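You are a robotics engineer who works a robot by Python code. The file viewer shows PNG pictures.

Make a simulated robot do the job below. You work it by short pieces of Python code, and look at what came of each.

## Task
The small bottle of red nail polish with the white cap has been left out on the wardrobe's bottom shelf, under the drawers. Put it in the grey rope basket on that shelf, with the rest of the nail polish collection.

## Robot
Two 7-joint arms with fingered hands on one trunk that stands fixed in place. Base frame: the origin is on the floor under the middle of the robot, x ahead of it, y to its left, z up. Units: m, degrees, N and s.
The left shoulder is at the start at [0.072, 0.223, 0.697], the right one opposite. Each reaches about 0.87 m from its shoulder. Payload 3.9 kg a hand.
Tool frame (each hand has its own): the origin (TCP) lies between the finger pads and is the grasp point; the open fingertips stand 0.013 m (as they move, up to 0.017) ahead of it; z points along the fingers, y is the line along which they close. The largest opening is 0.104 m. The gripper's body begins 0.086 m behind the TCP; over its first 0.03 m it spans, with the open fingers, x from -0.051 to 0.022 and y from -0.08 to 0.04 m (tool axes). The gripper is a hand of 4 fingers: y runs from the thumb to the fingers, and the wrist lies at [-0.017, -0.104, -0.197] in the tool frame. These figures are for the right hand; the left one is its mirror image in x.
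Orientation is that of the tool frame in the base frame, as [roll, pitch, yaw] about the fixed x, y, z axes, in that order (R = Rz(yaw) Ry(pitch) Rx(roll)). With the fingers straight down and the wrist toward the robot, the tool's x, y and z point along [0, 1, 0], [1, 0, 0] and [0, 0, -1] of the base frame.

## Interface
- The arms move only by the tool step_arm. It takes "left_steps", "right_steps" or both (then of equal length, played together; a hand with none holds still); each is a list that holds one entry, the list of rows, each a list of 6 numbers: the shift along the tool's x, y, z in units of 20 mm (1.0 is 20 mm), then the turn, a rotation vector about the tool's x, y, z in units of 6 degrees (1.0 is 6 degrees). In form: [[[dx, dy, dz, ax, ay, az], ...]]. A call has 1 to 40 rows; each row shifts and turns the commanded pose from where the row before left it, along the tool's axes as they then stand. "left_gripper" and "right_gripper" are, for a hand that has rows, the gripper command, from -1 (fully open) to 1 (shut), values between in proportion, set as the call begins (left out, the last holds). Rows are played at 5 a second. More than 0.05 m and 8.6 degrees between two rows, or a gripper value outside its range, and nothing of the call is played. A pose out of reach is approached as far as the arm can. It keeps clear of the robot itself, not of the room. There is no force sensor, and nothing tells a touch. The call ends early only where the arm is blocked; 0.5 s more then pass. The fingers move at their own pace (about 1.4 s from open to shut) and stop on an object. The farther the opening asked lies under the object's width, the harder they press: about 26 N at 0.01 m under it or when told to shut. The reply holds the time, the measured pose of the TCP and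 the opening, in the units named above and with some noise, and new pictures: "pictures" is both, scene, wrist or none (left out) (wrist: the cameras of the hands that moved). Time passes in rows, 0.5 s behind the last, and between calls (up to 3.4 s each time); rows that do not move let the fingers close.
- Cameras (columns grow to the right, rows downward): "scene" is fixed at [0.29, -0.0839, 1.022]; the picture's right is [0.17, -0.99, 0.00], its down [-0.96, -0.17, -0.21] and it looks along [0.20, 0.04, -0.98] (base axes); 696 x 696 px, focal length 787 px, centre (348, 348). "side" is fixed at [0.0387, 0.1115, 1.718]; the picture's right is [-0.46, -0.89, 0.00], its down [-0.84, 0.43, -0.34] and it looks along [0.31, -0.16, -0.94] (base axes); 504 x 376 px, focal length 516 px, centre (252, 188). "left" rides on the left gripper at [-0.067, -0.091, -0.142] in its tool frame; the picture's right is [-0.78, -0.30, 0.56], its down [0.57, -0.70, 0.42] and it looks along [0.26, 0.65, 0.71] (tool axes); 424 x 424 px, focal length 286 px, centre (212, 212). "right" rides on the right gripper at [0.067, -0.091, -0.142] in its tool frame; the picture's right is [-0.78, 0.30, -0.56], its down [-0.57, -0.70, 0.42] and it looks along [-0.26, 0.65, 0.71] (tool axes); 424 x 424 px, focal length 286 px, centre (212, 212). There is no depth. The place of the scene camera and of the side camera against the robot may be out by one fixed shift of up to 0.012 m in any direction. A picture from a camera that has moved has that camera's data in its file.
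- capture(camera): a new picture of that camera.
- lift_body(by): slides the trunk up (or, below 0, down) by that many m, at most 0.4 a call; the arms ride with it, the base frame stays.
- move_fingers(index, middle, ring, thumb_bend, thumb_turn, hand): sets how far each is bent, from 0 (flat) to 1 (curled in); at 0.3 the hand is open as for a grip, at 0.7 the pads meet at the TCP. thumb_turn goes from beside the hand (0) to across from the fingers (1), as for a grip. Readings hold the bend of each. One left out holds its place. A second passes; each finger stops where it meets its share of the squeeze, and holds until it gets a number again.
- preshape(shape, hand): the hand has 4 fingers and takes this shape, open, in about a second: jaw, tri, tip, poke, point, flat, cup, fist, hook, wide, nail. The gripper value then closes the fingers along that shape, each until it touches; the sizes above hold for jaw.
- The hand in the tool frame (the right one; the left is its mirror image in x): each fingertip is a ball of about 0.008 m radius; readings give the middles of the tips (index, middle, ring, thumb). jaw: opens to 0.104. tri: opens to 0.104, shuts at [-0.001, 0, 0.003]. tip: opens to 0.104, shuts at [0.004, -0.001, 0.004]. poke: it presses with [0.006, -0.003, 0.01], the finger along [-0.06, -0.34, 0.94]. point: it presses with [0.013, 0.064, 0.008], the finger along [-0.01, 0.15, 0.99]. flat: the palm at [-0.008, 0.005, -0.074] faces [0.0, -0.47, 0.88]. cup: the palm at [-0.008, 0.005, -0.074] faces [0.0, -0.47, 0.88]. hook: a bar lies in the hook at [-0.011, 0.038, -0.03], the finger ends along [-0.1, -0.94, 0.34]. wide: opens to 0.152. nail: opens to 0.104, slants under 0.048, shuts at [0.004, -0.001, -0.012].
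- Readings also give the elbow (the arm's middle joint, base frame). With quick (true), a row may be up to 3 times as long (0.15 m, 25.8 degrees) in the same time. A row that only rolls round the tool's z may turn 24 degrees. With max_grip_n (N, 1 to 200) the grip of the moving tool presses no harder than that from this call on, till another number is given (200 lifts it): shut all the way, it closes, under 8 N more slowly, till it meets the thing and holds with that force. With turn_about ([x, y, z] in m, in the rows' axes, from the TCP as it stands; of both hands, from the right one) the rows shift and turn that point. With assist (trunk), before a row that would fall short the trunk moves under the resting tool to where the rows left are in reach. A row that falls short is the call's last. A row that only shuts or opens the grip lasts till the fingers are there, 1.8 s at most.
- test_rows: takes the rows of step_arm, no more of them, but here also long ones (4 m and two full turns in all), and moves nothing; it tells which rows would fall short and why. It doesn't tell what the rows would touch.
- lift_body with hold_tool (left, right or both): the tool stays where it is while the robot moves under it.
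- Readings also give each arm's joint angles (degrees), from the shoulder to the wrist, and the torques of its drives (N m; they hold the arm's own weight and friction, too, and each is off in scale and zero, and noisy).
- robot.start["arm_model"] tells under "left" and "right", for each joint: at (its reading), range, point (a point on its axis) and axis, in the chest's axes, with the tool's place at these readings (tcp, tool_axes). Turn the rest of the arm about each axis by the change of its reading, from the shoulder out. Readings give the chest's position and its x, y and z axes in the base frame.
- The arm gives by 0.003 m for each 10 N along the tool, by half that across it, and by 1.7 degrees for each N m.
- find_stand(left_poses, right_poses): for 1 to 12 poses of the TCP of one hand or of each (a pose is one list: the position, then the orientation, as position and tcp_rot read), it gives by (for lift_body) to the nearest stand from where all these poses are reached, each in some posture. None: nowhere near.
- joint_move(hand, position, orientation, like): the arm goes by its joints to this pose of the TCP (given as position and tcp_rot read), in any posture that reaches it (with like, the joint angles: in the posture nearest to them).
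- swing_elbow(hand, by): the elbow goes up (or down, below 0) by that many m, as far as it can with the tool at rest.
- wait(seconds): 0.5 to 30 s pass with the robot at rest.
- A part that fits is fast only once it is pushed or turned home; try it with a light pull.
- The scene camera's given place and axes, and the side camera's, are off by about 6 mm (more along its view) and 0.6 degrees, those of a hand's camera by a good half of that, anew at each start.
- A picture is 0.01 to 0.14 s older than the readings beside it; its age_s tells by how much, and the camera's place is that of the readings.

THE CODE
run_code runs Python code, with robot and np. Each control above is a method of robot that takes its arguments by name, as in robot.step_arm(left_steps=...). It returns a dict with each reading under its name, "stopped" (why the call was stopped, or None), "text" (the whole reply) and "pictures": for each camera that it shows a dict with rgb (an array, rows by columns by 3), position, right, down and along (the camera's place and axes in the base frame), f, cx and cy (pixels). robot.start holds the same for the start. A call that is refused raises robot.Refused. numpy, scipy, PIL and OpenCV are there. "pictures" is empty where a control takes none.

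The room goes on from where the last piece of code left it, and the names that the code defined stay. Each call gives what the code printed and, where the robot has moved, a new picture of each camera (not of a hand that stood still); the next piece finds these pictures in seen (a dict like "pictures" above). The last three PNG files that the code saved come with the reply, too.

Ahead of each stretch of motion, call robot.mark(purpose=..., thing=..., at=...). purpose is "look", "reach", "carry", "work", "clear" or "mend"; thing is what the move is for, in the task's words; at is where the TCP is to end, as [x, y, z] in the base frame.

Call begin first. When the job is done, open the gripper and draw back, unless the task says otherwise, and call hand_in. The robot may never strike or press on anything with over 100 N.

Request:
begin()

```text
The code runs in /workdir/runs/start0.
time: 0.0
left_position: [0.4178, 0.132, 0.5052]
left_tcp_rot: [-180.0, 0.0, 89.9]
left_finger_gap: 0.1038
left_shape: jaw
left_bend: [0.3, 0.3, 0.3, 0.3, 0.98]
left_fingertips: [[-0.0127, 0.0593, 0.0036], [0.0114, 0.0595, 0.0039], [0.035, 0.0604, -0.0007], [-0.0003, -0.0608, 0.0006]]
left_joint angles: [6.4, -1.8, -28.7, 142.7, -18.4, -115.0, 18.1]
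left_joint torques: [6.96, -3.09, -0.22, 4.79, -0.5, 0.74, 0.05]
left_elbow: [0.1261, 0.1968, 0.4098]
right_position: [0.429, -0.2622, 0.467]
right_tcp_rot: [-180.0, 0.0, 90.0]
right_finger_gap: 0.1035
right_shape: jaw
right_bend: [0.3, 0.3, 0.3, 0.3, 0.98]
right_fingertips: [[0.0121, 0.0594, 0.0025], [-0.0104, 0.0602, 0.0043], [-0.0351, 0.0588, -0.0006], [0.0002, -0.0598, 0.0005]]
right_joint angles: [-0.5, -0.6, -1.1, 143.7, -1.1, -106.2, 0.1]
right_joint torques: [6.95, 0.61, -0.02, 6.04, -0.54, 0.74, 0.0]
right_elbow: [0.0986, -0.2209, 0.4087]
trunk travel left (down, up): [-0.15, 0.79]
chest position: [0.0004, 0.0003, 0.6967]
chest axes: [[1.0, 0.0, -0.0001], [0.0, 1.0, 0.0], [0.0001, 0.0, 1.0]]
at 0 s; pictures: scene, right, left, side
```

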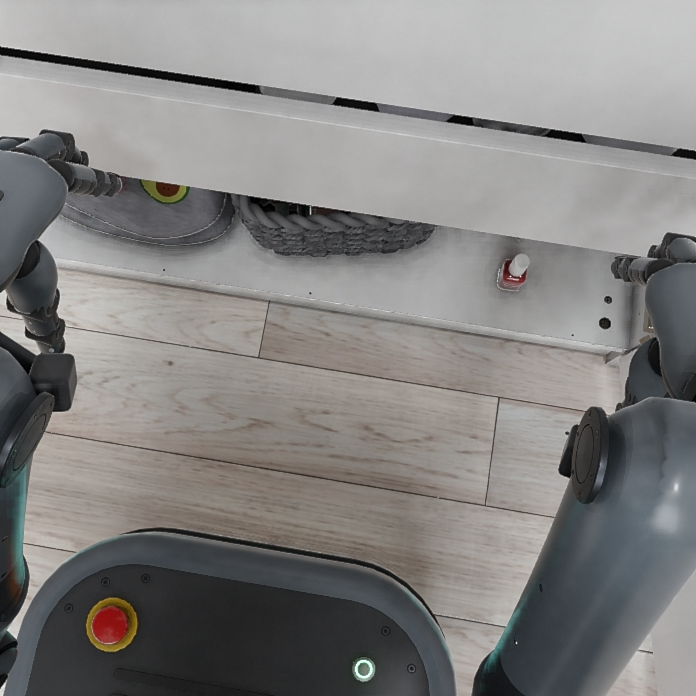

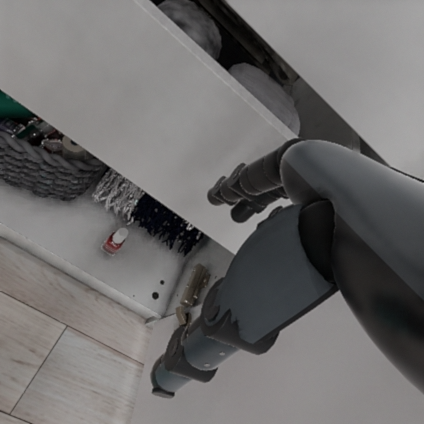

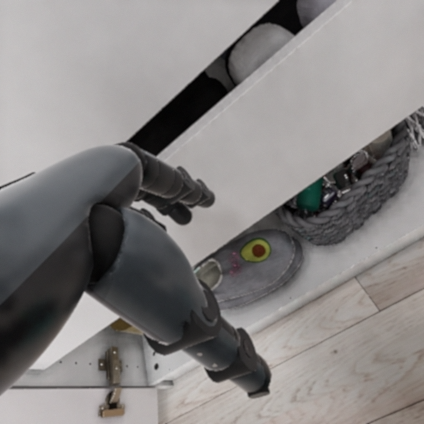

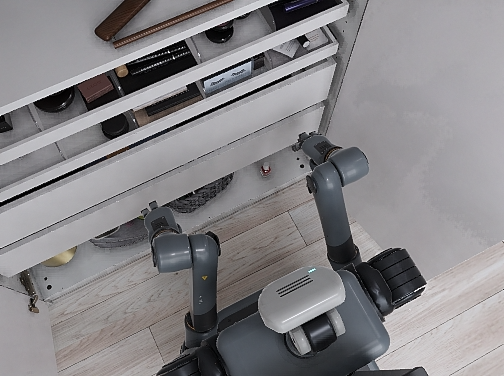

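```python
from PIL import Image
import json
S=robot.start
print(S.keys())
for k,p in S['pictures'].items():
    print(k,{a:(np.round(b,4).tolist() if a!='rgb' else b.shape) for a,b in p.items()})
print(json.dumps(S['arm_model'],default=lambda o:np.array(o).tolist()))
def crop(p,box,s,name):
    im=Image.fromarray(np.array(p['rgb']).astype(np.uint8)).crop(box)
    im=im.resize((int(im.width*s),int(im.height*s)),Image.LANCZOS); im.save(name)
P=S['pictures']
crop(P['scene'],(200,150,660,380),2.5,'a.png')
crop(P['right'],(0,60,260,340),4,'b.png')
crop(P['left'],(164,80,424,340),4,'c.png')
```

```text
dict_keys(['stopped', 'text', 'time', 'left_position', 'left_tcp_rot', 'left_finger_gap', 'left_shape', 'left_bend', 'left_fingertips', 'left_joint angles', 'left_joint torques', 'left_elbow', 'right_position', 'right_tcp_rot', 'right_finger_gap', 'right_shape', 'right_bend', 'right_fingertips', 'right_joint angles', 'right_joint torques', 'right_elbow', 'trunk travel left (down, up)', 'chest position', 'chest axes', 'pictures', 'arm_model'])
scene {'position': [0.29, -0.0839, 1.022], 'right': [0.1702, -0.9854, 0.0], 'down': [-0.9639, -0.1664, -0.2079], 'along': [0.2049, 0.0354, -0.9781], 'f': 786.6, 'cx': 348.0, 'cy': 348.0, 'age_s': 0.028, 'rgb': (696, 696, 3)}
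right {'position': [0.3386, -0.1968, 0.609], 'right': [0.2965, -0.7751, 0.558], 'down': [-0.7009, -0.5734, -0.4242], 'along': [0.6487, -0.2652, -0.7132], 'f': 286.4, 'cx': 212.0, 'cy': 212.0, 'age_s': 0.031, 'rgb': (424, 424, 3)}
left {'position': [0.3284, 0.0637, 0.6465], 'right': [-0.2977, -0.7752, -0.5572], 'down': [-0.7008, 0.5738, -0.424], 'along': [0.6483, 0.2642, -0.714], 'f': 286.4, 'cx': 212.0, 'cy': 212.0, 'age_s': 0.034, 'rgb': (424, 424, 3)}
side {'position': [0.0387, 0.1115, 1.718], 'right': [-0.4563, -0.8898, 0.0], 'down': [-0.8352, 0.4283, -0.3449], 'along': [0.3069, -0.1574, -0.9386], 'f': 516.5, 'cx': 252.0, 'cy': 188.0, 'age_s': 0.02, 'rgb': (376, 504, 3)}
{"left": {"at": [6.4, -1.82, -28.72, 142.74, -18.44, -115.04, 18.1], "range": [[-66.0, 170.0], [-23.0, 147.0], [-147.0, 147.0], [2.0, 144.0], [-164.0, 164.0], [-115.0, 115.0], [-172.0, 172.0]], "point": [[0.0699, 0.1536, 0.0001], [0.0722, 0.223, 0.0002], [0.0814, 0.2201, -0.086], [0.1282, 0.1982, -0.284], [0.1976, 0.1548, -0.206], [0.3132, 0.1481, 0.004], [0.3463, 0.1481, -0.0399]], "axis": [[0.0, -0.9553, -0.2955], [0.9938, -0.033, 0.1066], [-0.1055, 0.0336, 0.9938], [-0.5095, -0.8601, -0.025], [-0.4331, 0.2814, -0.8563], [-0.2481, -0.9505, -0.1869], [-0.6018, 0.0, 0.7986]], "slides": [false, false, false, false, false, false, false], "tcp": [0.4177, 0.1313, -0.1925], "tool_axes": [[0.0, 1.0, 0.0], [1.0, 0.0, 0.0], [0.0, 0.0, -1.0]]}, "right": {"at": [-0.54, -0.6, -1.14, 143.74, -1.08, -106.24, 0.09], "range": [[-66.0, 170.0], [-23.0, 147.0], [-147.0, 147.0], [2.0, 144.0], [-164.0, 164.0], [-115.0, 115.0], [-172.0, 172.0]], "point": [[0.0699, -0.1535, 0.0001], [0.0697, -0.223, 0.0001], [0.069, -0.2221, -0.0867], [0.0969, -0.2195, -0.2893], [0.1861, -0.2187, -0.2198], [0.3249, -0.2799, -0.0341], [0.358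, -0.2798, -0.078]], "axis": [[0.0, -0.9553, 0.2956], [-1.0, 0.0028, 0.0089], [-0.0089, 0.0105, -0.9999], [0.017, -0.9998, -0.0106], [0.5985, 0.0017, 0.8011], [0.0019, -1.0, 0.0006], [0.6018, 0.0006, -0.7987]], "slides": [false, false, false, false, false, false, false], "tcp": [0.4293, -0.263, -0.2306], "tool_axes": [[-0.0007, 1.0, 0.0003], [1.0, 0.0007, -0.0001], [-0.0001, 0.0003, -1.0]]}}
at 0 s; pictures: a.png, b.png, c.png
```

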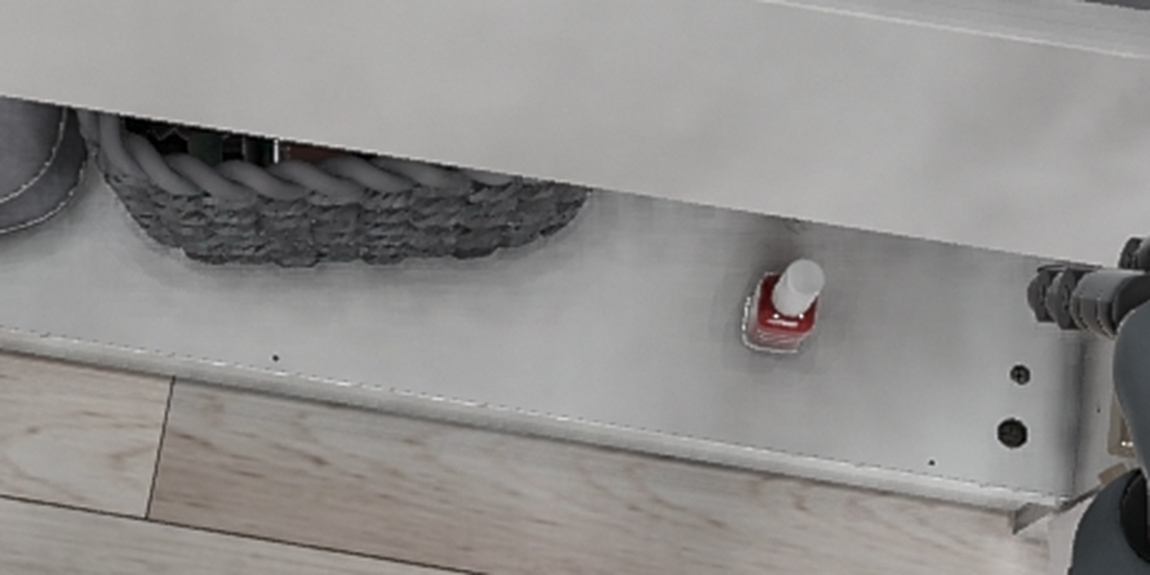

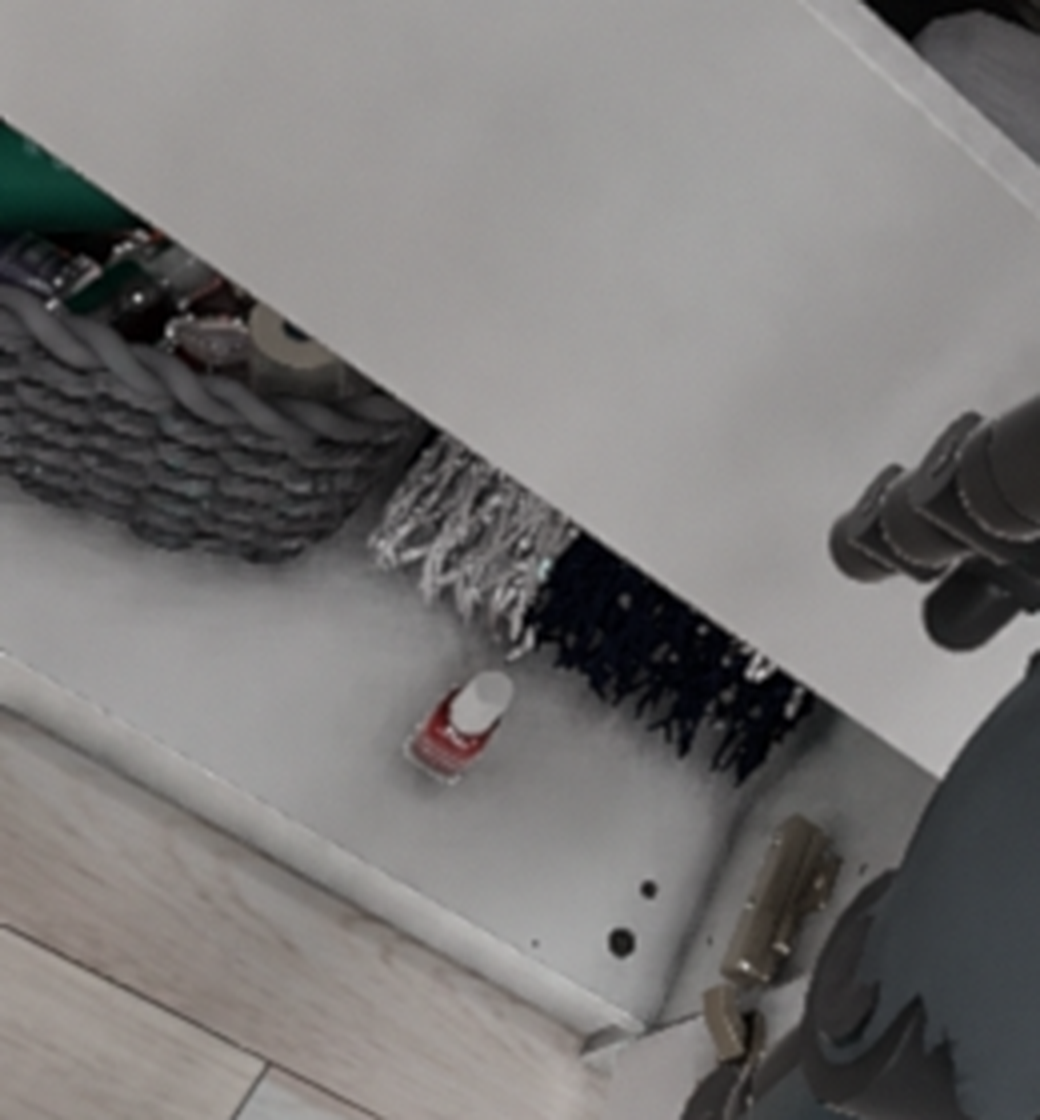

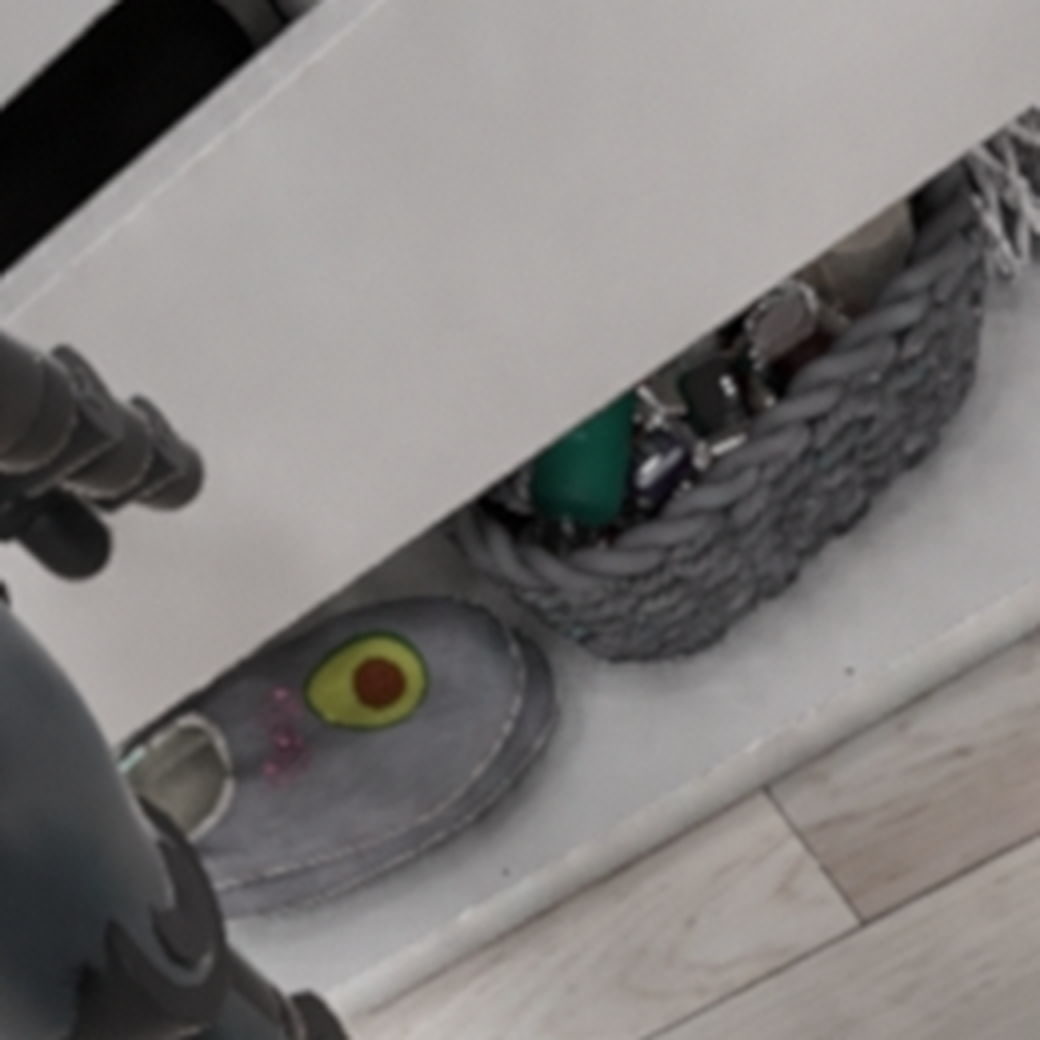

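```python
def ray(p,u,v):
    d=np.array(p['right'])*(u-p['cx'])/p['f']+np.array(p['down'])*(v-p['cy'])/p['f']+np.array(p['along'])
    return np.array(p['position']),d/np.linalg.norm(d)
def tri(*obs):
    A=np.zeros((3,3));b=np.zeros(3);rs=[ray(*o) for o in obs]
    for o,d in rs:
        M=np.eye(3)-np.outer(d,d);A+=M;b+=M@o
    x=np.linalg.solve(A,b)
    return np.round(x,4),[round(float(np.linalg.norm(np.cross(x-o,d))),4) for o,d in rs]
def onplane(p,u,v,ax,val):
    o,d=ray(p,u,v);return np.round(o+d*(val-o[ax])/d[ax],4)
def proj(p,x):
    d=np.array(x)-np.array(p['position']);z=d@np.array(p['along'])
    return np.array([p['cx']+p['f']*(d@np.array(p['right']))/z,p['cy']+p['f']*(d@np.array(p['down']))/z])
sc=lambda x,y:(P['scene'],200+x/2.5,150+y/2.5)
rc=lambda x,y:(P['right'],x/4,60+y/4)
lc=lambda x,y:(P['left'],164+x/4,80+y/4)
print('cap top',tri(sc(804,277),rc(492,691)))
print('screw1',tri(sc(1012,433),rc(622,942)))
print('screw2',tri(sc(1020,375),rc(649,889)))
print('dot',tri(sc(932,463),rc(535,943)))
print('dot2',tri(sc(276,358),lc(850,671)))
print('floor joint',tri(sc(149,519),lc(863,922)))
print('avocado',tri((P['scene'],167,188),lc(380,683)))
crop(P['side'],(130,100,350,260),5,'a.png')
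crop(P['side'],(0,0,504,376),2.4,'b.png')
crop(P['scene'],(0,0,696,400),2,'c.png')
```

```text
cap top (array([ 0.6275, -0.2386,  0.0911]), [0.0054, 0.0054])
screw1 (array([ 0.6212, -0.4027, -0.0843]), [0.0012, 0.0012])
screw2 (array([ 0.6452, -0.3936, -0.0499]), [0.0013, 0.0013])
dot (array([ 0.5932, -0.3552, -0.0812]), [0.0043, 0.0043])
dot2 (array([0.5467, 0.0071, 0.0585]), [0.0075, 0.0075])
floor joint (array([ 0.4683,  0.069 , -0.0265]), [0.0077, 0.0077])
avocado (array([0.6357, 0.1968, 0.1241]), [0.0033, 0.0033])
at 0 s; pictures: a.png, b.png, c.png
```

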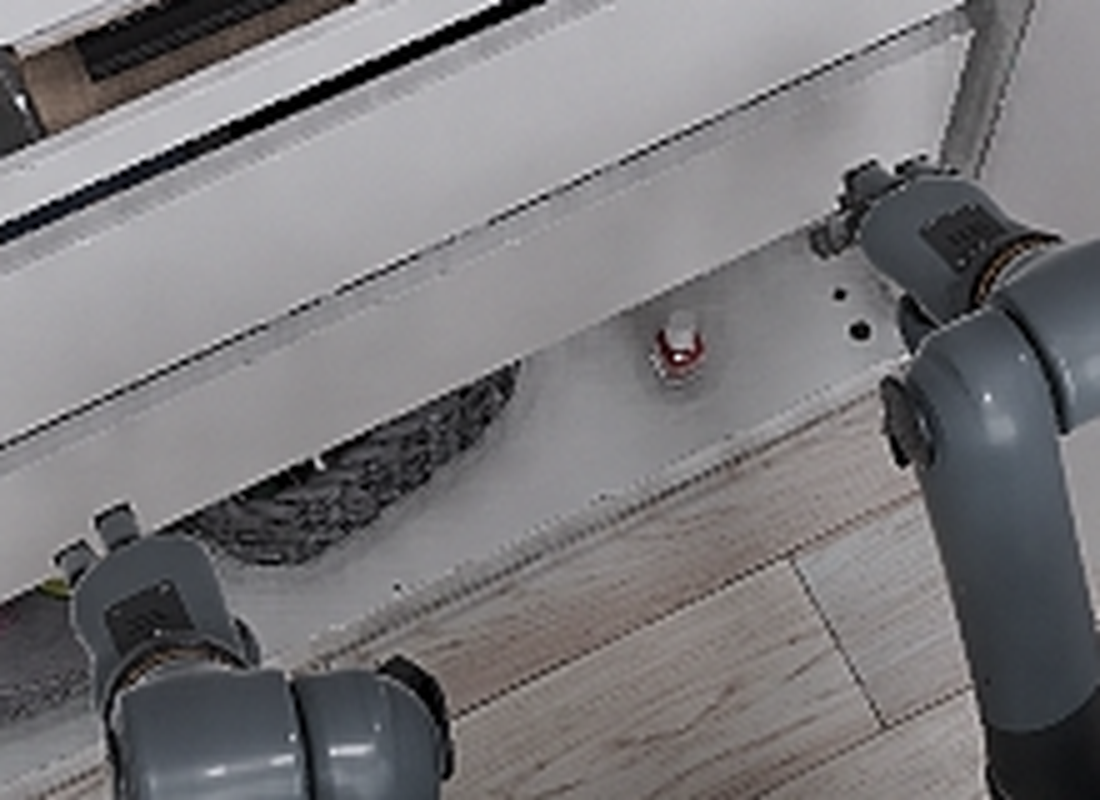

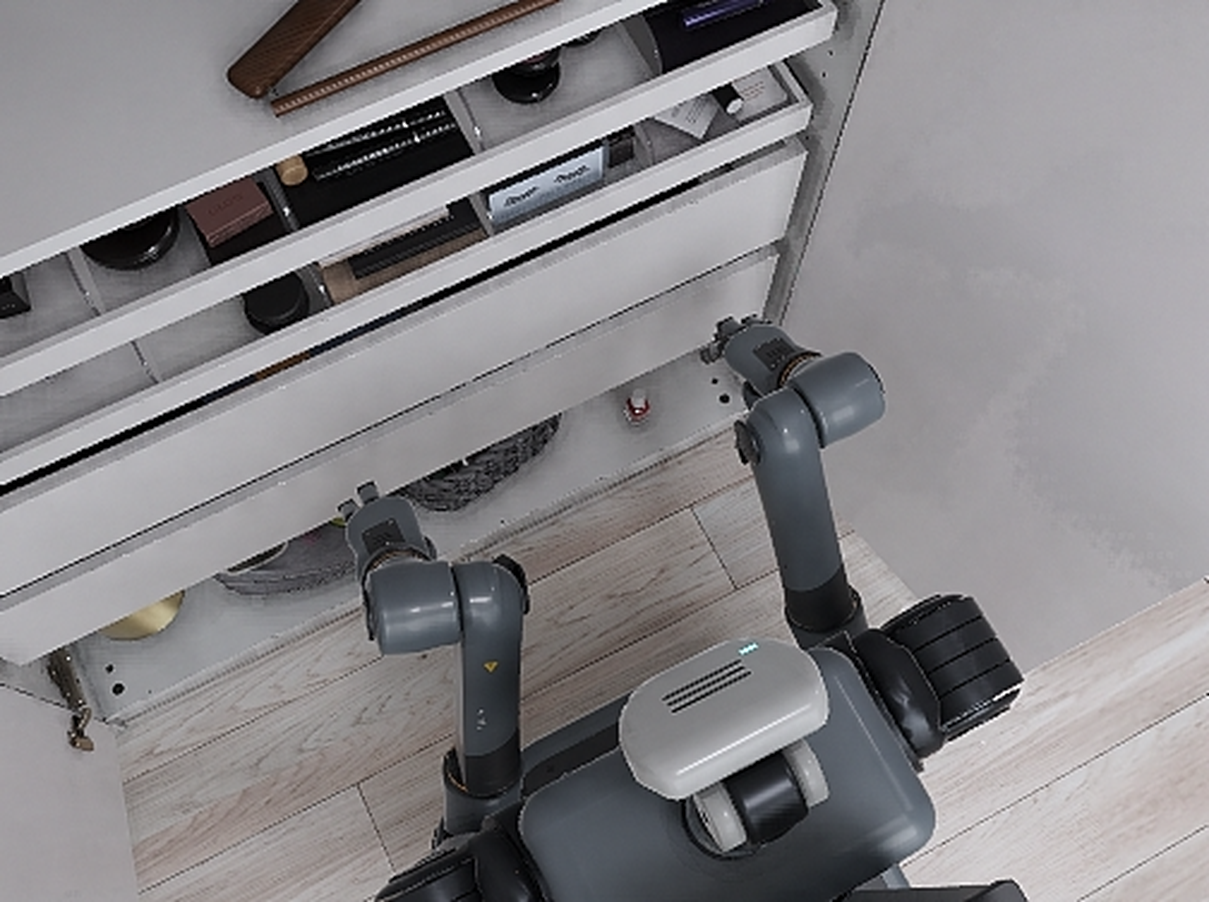

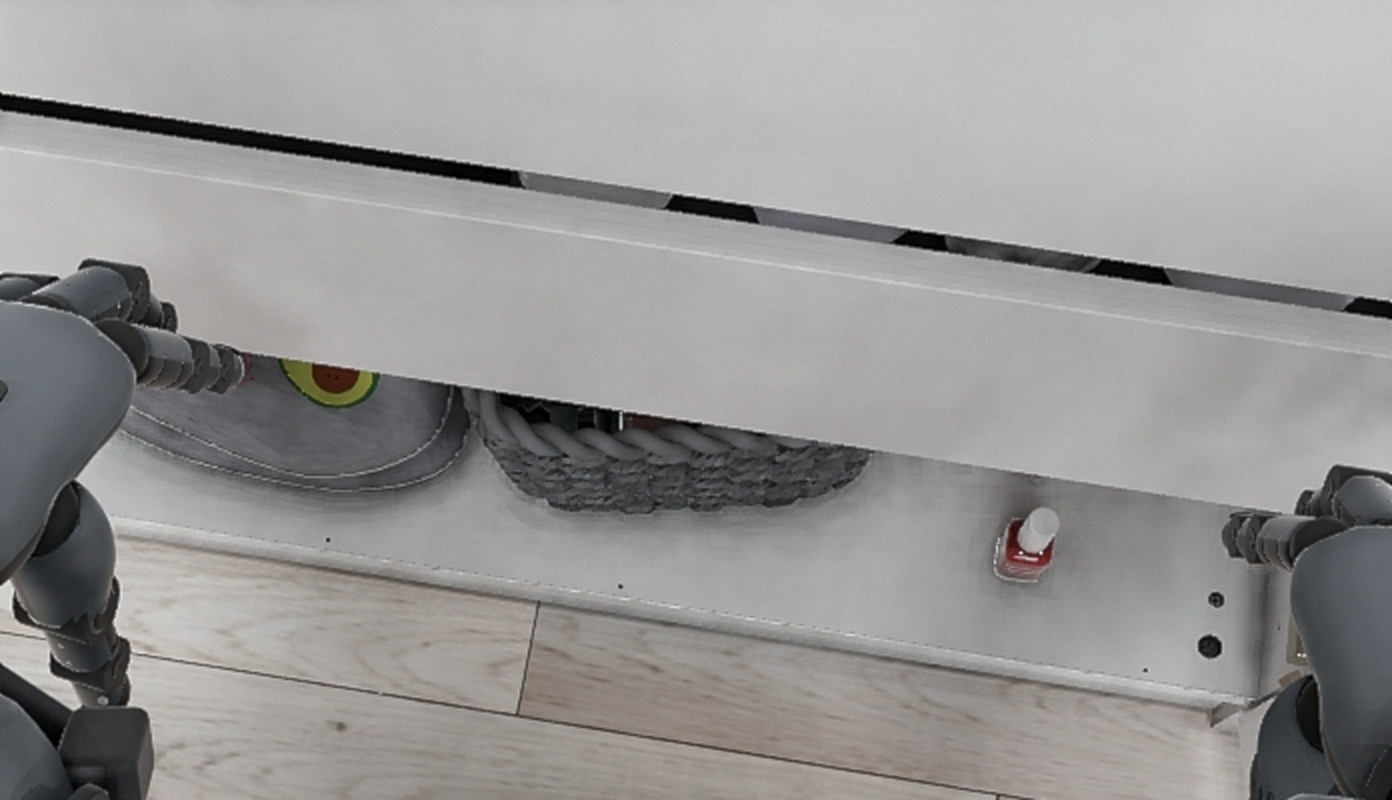

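```python
import cv2
def tiles(items,name,r=14,s=10,cols=5):
    T=[]
    for p,u,v,lab in items:
        im=np.array(p['rgb']).astype(np.uint8)
        u0,v0=int(round(u))-r,int(round(v))-r
        pad=cv2.copyMakeBorder(im,40,40,40,40,cv2.BORDER_CONSTANT)
        t=pad[v0+40:v0+40+2*r,u0+40:u0+40+2*r]
        t=cv2.resize(t,None,fx=s,fy=s,interpolation=cv2.INTER_CUBIC).astype(float)
        lo,hi=np.percentile(t,0.2),np.percentile(t,99.8)
        t=np.clip((t-lo)/(hi-lo+1e-6)*255,0,255).astype(np.uint8).copy()
        c=(int((u-u0)*s),int((v-v0)*s))
        cv2.drawMarker(t,c,(0,255,0),cv2.MARKER_CROSS,14,1)
        cv2.putText(t,f'{lab} {u:.1f},{v:.1f}',(3,14),0,0.45,(255,255,0),1)
        T.append(t)
    while len(T)%cols:T.append(np.zeros_like(T[0]))
    Image.fromarray(np.vstack([np.hstack(T[i:i+cols]) for i in range(0,len(T),cols)])).save(name)
obs={
'J1':{'scene':(259.6,357.6),'left':(379.7,310.5)},
'J2':{'scene':(499,397),'right':(67,326.2),'side':(288.6,211.4)},
'J3':{'scene':(486,505),'right':(10,415),'side':(307.4,245.4)},
's1':{'scene':(604.8,323.2),'right':(155.5,295.5),'side':(302,166)},
's2':{'scene':(608,300),'right':(162.2,282.2),'side':(298,158.8)},
'd1':{'scene':(572.8,335.2),'right':(133.7,295.7)},
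'd2':{'scene':(310.4,293.2),'left':(376.5,247.7),'side':(209.6,217.4)},
'd3':{'scene':(164,270),'left':(290.5,298)},
'cap':{'scene':(521.6,260.8),'right':(123,232.7),'side':(266.4,164.6)},
'avo':{'scene':(167,187),'left':(259,250.7)},
'L1':{'left':(156,367),'side':(46,279)},
'L2':{'left':(156,380),'side':(49,287)},
}
it=[(P[c],*uv,k+c[:2]) for k,o in obs.items() for c,uv in o.items()]
tiles(it[:15],'a.png');tiles(it[15:],'b.png')
crop(P['left'],(0,280,260,424),4,'c.png')
```

```text
at 0 s; pictures: a.png, b.png, c.png
```

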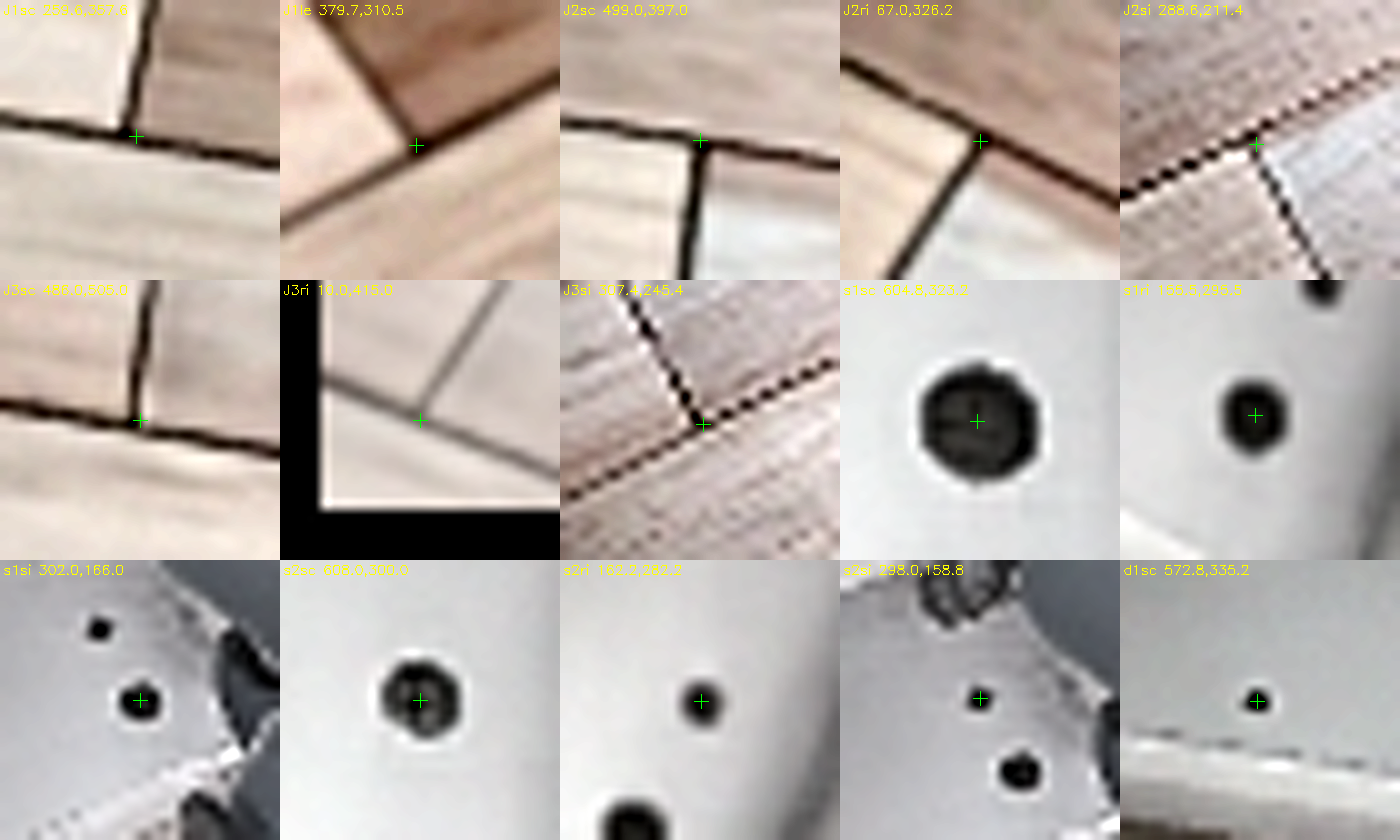

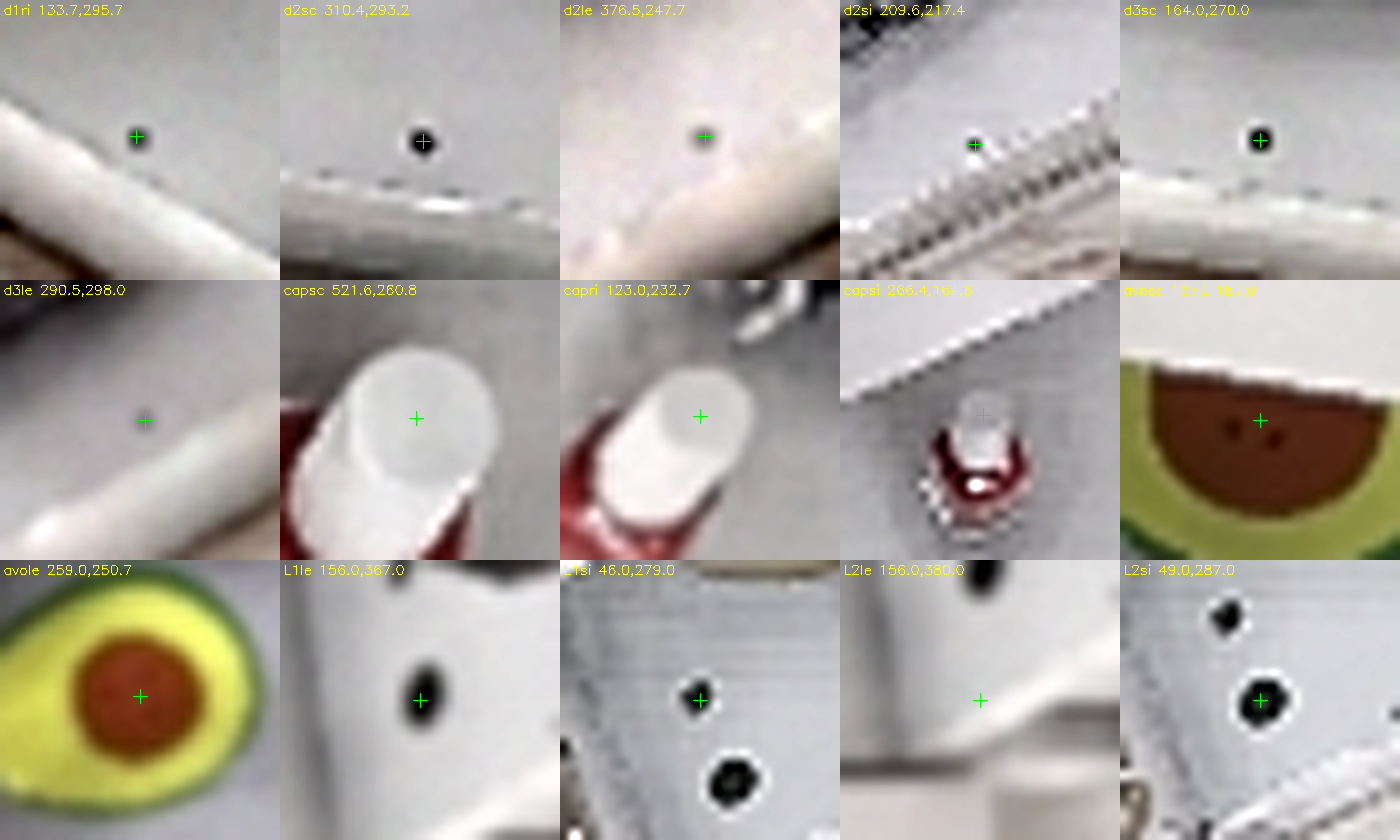

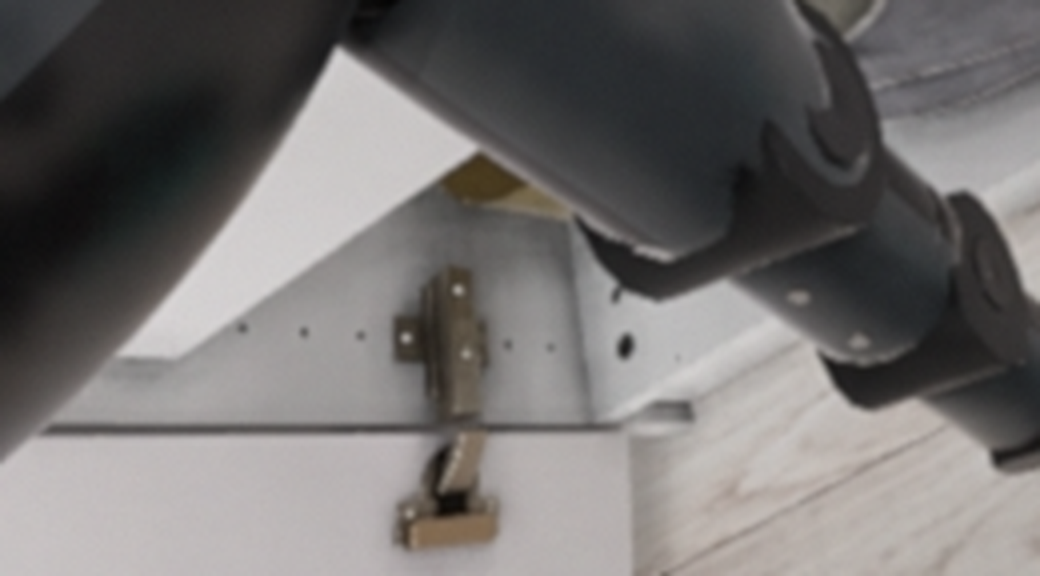

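```python
from scipy.optimize import least_squares
from scipy.spatial.transform import Rotation as Ro
obs={
'J1':{'scene':(258.6,357.3),'left':(379.6,310.7)},
'J2':{'scene':(499.3,397.6),'right':(67.3,326.5),'side':(288.0,210.7)},
'J3':{'scene':(485.4,505.4),'right':(9.5,414.8),'side':(307.2,245.4)},
's1':{'scene':(605.1,323.4),'right':(155.4,295.7),'side':(302,166.2)},
's2':{'scene':(608.2,300),'right':(162.3,282.4),'side':(298,158.9)},
'd1':{'scene':(572.7,335.2),'right':(133.8,295.8)},
'd2':{'scene':(310.4,293.3),'left':(376.4,247.8),'side':(209.6,217.5)},
'd3':{'scene':(164,269.9),'left':(290.4,298)},
'cap':{'scene':(522.5,260.5),'right':(123.5,231.9),'side':(266.5,164.2)},
'avo':{'scene':(167.8,186.5),'left':(258.8,250.9)},
'L2':{'left':(156.4,366.6),'side':(49.3,287.2)},
}
lines={'drawer':{'scene':[(200,188.8),(612,256)],'right':[(0,89.5),(234.5,254.5)],'left':[(196.5,263.2),(421.5,107),(45,369.5)],'side':[(130,221),(292,144.6)]}}
cams=['scene','side','left','right']
def adj(p,v):
    R=Ro.from_rotvec(v[3:6]).as_matrix();q=dict(p)
    q['position']=np.array(p['position'])+v[:3]
    for k in('right','down','along'):q[k]=R@np.array(p[k])
    return q
names=list(obs)
def unpack(x):
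    C={c:adj(P[c],x[6*i:6*i+6]) for i,c in enumerate(cams)}
    X={n:x[24+3*i:27+3*i] for i,n in enumerate(names)}
    return C,X,x[24+3*len(names):]
def res(x):
    C,X,e=unpack(x);r=[]
    sh=e[4:7]
    for i,c in enumerate(cams):
        v=x[6*i:6*i+6]
        if c in('scene','side'): r+=list((v[:3]-sh)/0.005)+list(v[3:]/np.radians(0.45))
        else: r+=list(v[:3]/0.0025)+list(v[3:]/np.radians(0.35))
    r+=list(sh/0.005)
    for n in names:
        for c,uv in obs[n].items(): r+=list((proj(C[c],X[n])-uv)/(0.35 if n not in('cap','avo') else 0.7))
        if n[0]=='J': r.append(X[n][2]/0.0005)
        if n[0] in 'sdL': r.append((X[n][2]-e[0])/0.0007)
    a=np.array([e[1],0,e[2]]);d=np.array([e[3],1,0])
    for c,l in lines['drawer'].items():
        p0,p1=proj(C[c],a-0.2*d),proj(C[c],a+0.2*d);t=(p1-p0)/np.linalg.norm(p1-p0)
        for uv in l:
            w=np.array(uv)-p0;r.append((t[0]*w[1]-t[1]*w[0])/0.6)
    return np.array(r)
x0=np.r_[np.zeros(24),np.concatenate([onplane(P[list(obs[n])[0]],*list(obs[n].values())[0],2,0.05) for n in names]),[0.07,0.55,0.3,0,0,0,0]]
so=least_squares(res,x0);C,X,e=unpack(so.x)
cov=np.linalg.inv(so.jac.T@so.jac);sd=np.sqrt(np.diag(cov))
print(so.cost*2,len(so.fun)-len(x0))
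for i,n in enumerate(names):print(n,X[n].round(4),sd[24+3*i:27+3*i].round(4))
print(e.round(4),sd[-7:].round(4))
for i,c in enumerate(cams):print(c,so.x[6*i:6*i+3].round(4),np.degrees(so.x[6*i+3:6*i+6]).round(2))
print(so.fun.round(1))
```

```text
14.251406030201661 37
J1 [ 0.4565  0.0709 -0.    ] [0.0031 0.0028 0.0005]
J2 [ 0.4559 -0.2489 -0.    ] [0.0031 0.003  0.0005]
J3 [ 0.3167 -0.2489  0.    ] [0.003  0.0029 0.0005]
s1 [ 0.5522 -0.3486  0.0893] [0.0034 0.0034 0.0039]
s2 [ 0.5821 -0.3494  0.0894] [0.0035 0.0035 0.0038]
d1 [ 0.5312 -0.3115  0.0893] [0.0033 0.0033 0.0039]
d2 [0.5299 0.0101 0.0893] [0.0031 0.0027 0.0038]
d3 [0.5296 0.1928 0.0894] [0.0033 0.0028 0.0038]
cap [ 0.5881 -0.2275  0.1635] [0.0043 0.003  0.0073]
avo [0.6011 0.1817 0.1842] [0.005  0.0037 0.0086]
L2 [0.5508 0.554  0.0893] [0.0039 0.0042 0.0038]
[ 0.0893  0.5397  0.3511  0.0018 -0.0037  0.0016 -0.0024] [0.0038 0.0039 0.0042 0.004  0.0041 0.0041 0.0039]
scene [-0.0058  0.0031 -0.0043] [ 0.08  0.49 -0.18]
side [-0.0054  0.0018 -0.0028] [-0.11  0.24  0.17]
left [-0.0002  0.0001  0.0018] [ 0.28 -0.09 -0.09]
right [ 0.0011 -0.0005 -0.0011] [ 0.18 -0.15  0.03]
[-0.4  0.3 -0.4  0.2  1.1 -0.4 -0.3  0.  -0.1 -0.3  0.5  0.4 -0.1  0.
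  0.7  0.8 -0.3 -0.3  0.5 -0.2 -0.5  0.5 -0.4  0.1 -0.7  0.3 -0.5 -0.4
 -0.1  0.5 -0.3 -0.1  0.2  0.5  0.1 -0.6 -0.4  0.1 -0.  -0.5 -0.4  0.5
  0.4  0.3  0.6  0.1 -0.   0.1 -0.  -0.1  0.  -0.3 -0.   0.2 -0.  -0.5
  0.1 -0.  -0.3  0.   0.  -0.1 -0.1  0.1  0.  -0.   0.5 -0.3 -0.4 -0.1
 -0.2 -0.   0.3 -0.4 -0.1  0.8  0.1  0.1  0.2 -0.1 -0.  -0.4 -0.5 -0.
 -0.   0.1 -0.  -0.3 -0.1  0.3  0.2 -0.1  0.7 -0.9 -0.5  0.6  0.5 -0.
 -0.6 -0.3  0.9]
at 0 s; pictures: none, as the robot has not moved
```

```python
def ortho(p,z,xr,yr,res=0.0006,gam=0.6):
    xs=np.arange(xr[1],xr[0],-res);ys=np.arange(yr[1],yr[0],-res)
    XX,YY=np.meshgrid(xs,ys,indexing='ij')
    D=np.stack([XX,YY,np.full_like(XX,z)],-1)-np.array(p['position'])
    w=D@np.array(p['along'])
    u=p['cx']+p['f']*(D@np.array(p['right']))/w-0.5;v=p['cy']+p['f']*(D@np.array(p['down']))/w-0.5
    im=cv2.remap(np.array(p['rgb']).astype(np.uint8),u.astype(np.float32),v.astype(np.float32),cv2.INTER_CUBIC)
    im=(255*(im/255.)**gam).astype(np.uint8).copy()
    for x in np.arange(np.ceil(xr[0]/0.05)*0.05,xr[1],0.05):
        for y in np.arange(np.ceil(yr[0]/0.05)*0.05,yr[1],0.05):
            c=(int((yr[1]-y)/res),int((xr[1]-x)/res));cv2.drawMarker(im,c,(255,255,0),cv2.MARKER_CROSS,7,1)
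            cv2.putText(im,f'{x:.2f},{y:.2f}',(c[0]+2,c[1]-3),0,0.3,(255,255,0),1)
    return im
rows=[np.hstack([ortho(C[c],z,(0.54,0.72),(-0.16,0.12)) for c in('left','scene','right')]) for z in(0.17,0.19,0.21)]
Image.fromarray(np.vstack(rows)).save('a.png')
rows=[ortho(C[c],0.089,(0.5,0.75),(-0.4,0.15),0.0005) for c in('scene','right')]
Image.fromarray(np.vstack(rows)).save('b.png')
```

```text
at 0 s; pictures: a.png, b.png
```

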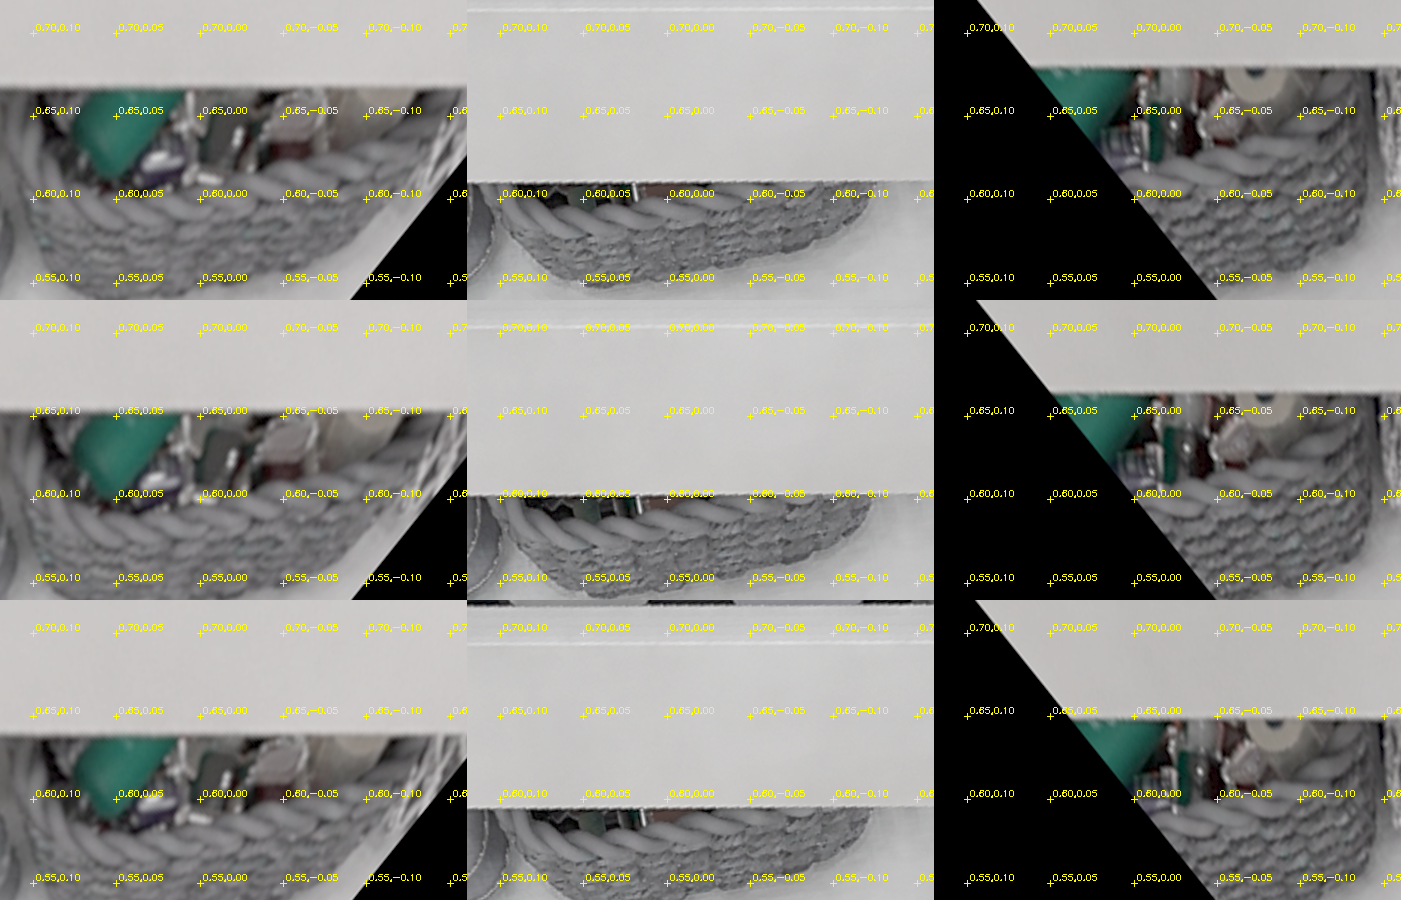

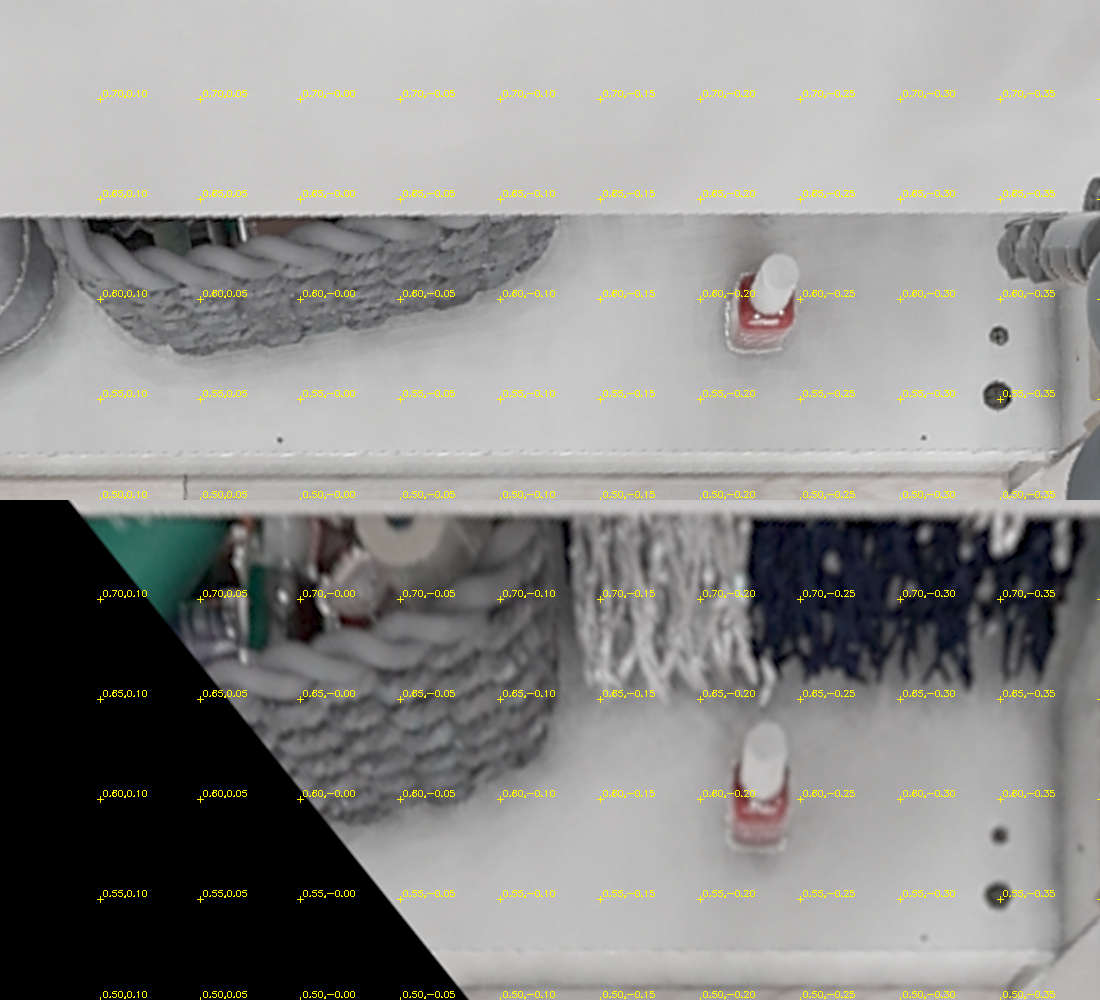

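```python
def Rside(yaw,pitch,roll=0):
    # fingers forward, x up, y right; yaw to the left, pitch down, roll about the fingers
    B=np.array([[0,0,1],[0,-1,0],[1,0,0]],float).T
    return Ro.from_euler('z',yaw,degrees=True).as_matrix()@Ro.from_euler('y',pitch,degrees=True).as_matrix()@B@Ro.from_euler('z',roll,degrees=True).as_matrix()
def eul(R):return Ro.from_matrix(R).as_euler('xyz',degrees=True).tolist()
def Rof(r):return Ro.from_euler('xyz',r,degrees=True).as_matrix()
def row(p0,R0,p1,R1):
    return np.r_[R0.T@(np.array(p1)-p0)/0.02,np.degrees(Ro.from_matrix(R0.T@R1).as_rotvec())/6].tolist()
p0=np.array(S['right_position']);R0=Rof(S['right_tcp_rot'])
for yaw,pit in[(0,15),(0,30),(0,45),(20,20),(20,35)]:
    R=Rside(yaw,pit)
    print(yaw,pit,robot.find_stand(right_poses=[[0.588,-0.228,0.135]+eul(R),[0.66,-0.02,0.25]+eul(Rside(30,pit)),[0.48,-0.228,0.2]+eul(R)])['text'])
    print(robot.test_rows(right_steps=[[row(p0,R0,[0.48,-0.228,0.2],R),row(np.array([0.48,-0.228,0.2]),R,[0.588,-0.228,0.135],R)]])['text'])
```

```text
0 15 by: None
right hand would fall short: row 1, 2 (row 1: the arm would meet the robot's body; short by 0.176 m and 72.0 degrees; another posture of the arm reaches the last pose; with assist the robot looks for a place from which the rows are in reach)
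right fingertips at the last pose, as now bent (base frame): [[0.594, -0.288, 0.145], [0.589, -0.289, 0.123], [0.579, -0.288, 0.101], [0.589, -0.169, 0.134]]
0 30 by: None
right hand would fall short: row 1, 2 (row 1: the arm would meet the robot's body; short by 0.084 m and 32.0 degrees; another posture of the arm reaches the last pose; with assist the robot looks for a place from which the rows are in reach)
right fingertips at the last pose, as now bent (base frame): [[0.597, -0.288, 0.143], [0.586, -0.289, 0.123], [0.571, -0.288, 0.104], [0.589, -0.169, 0.134]]
0 45 by: -0.1
every row is in reach
right fingertips at the last pose, as now bent (base frame): [[0.599, -0.288, 0.141], [0.583, -0.289, 0.124], [0.564, -0.288, 0.11], [0.589, -0.169, 0.134]]
20 20 by: None
right hand would fall short: row 1, 2 (row 1: the arm would meet the robot's body; short by 0.148 m and 52.0 degrees; another posture of the arm reaches the last pose; with assist the robot looks for a place from which the rows are in reach)
right fingertips at the last pose, as now bent (base frame): [[0.615, -0.282, 0.145], [0.609, -0.285, 0.123], [0.597, -0.288, 0.102], [0.569, -0.172, 0.134]]
20 35 by: -0.1
right hand would fall short: row 1, 2 (row 1: the arm would meet the robot's body; short by 0.12 m and 38.0 degrees; another posture of the arm reaches the last pose; with assist the robot looks for a place from which the rows are in reach)
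right fingertips at the last pose, as now bent (base frame): [[0.617, -0.281, 0.143], [0.606, -0.286, 0.123], [0.59, -0.291, 0.106], [0.569, -0.172, 0.134]]
at 0 s; pictures: scene, side
```

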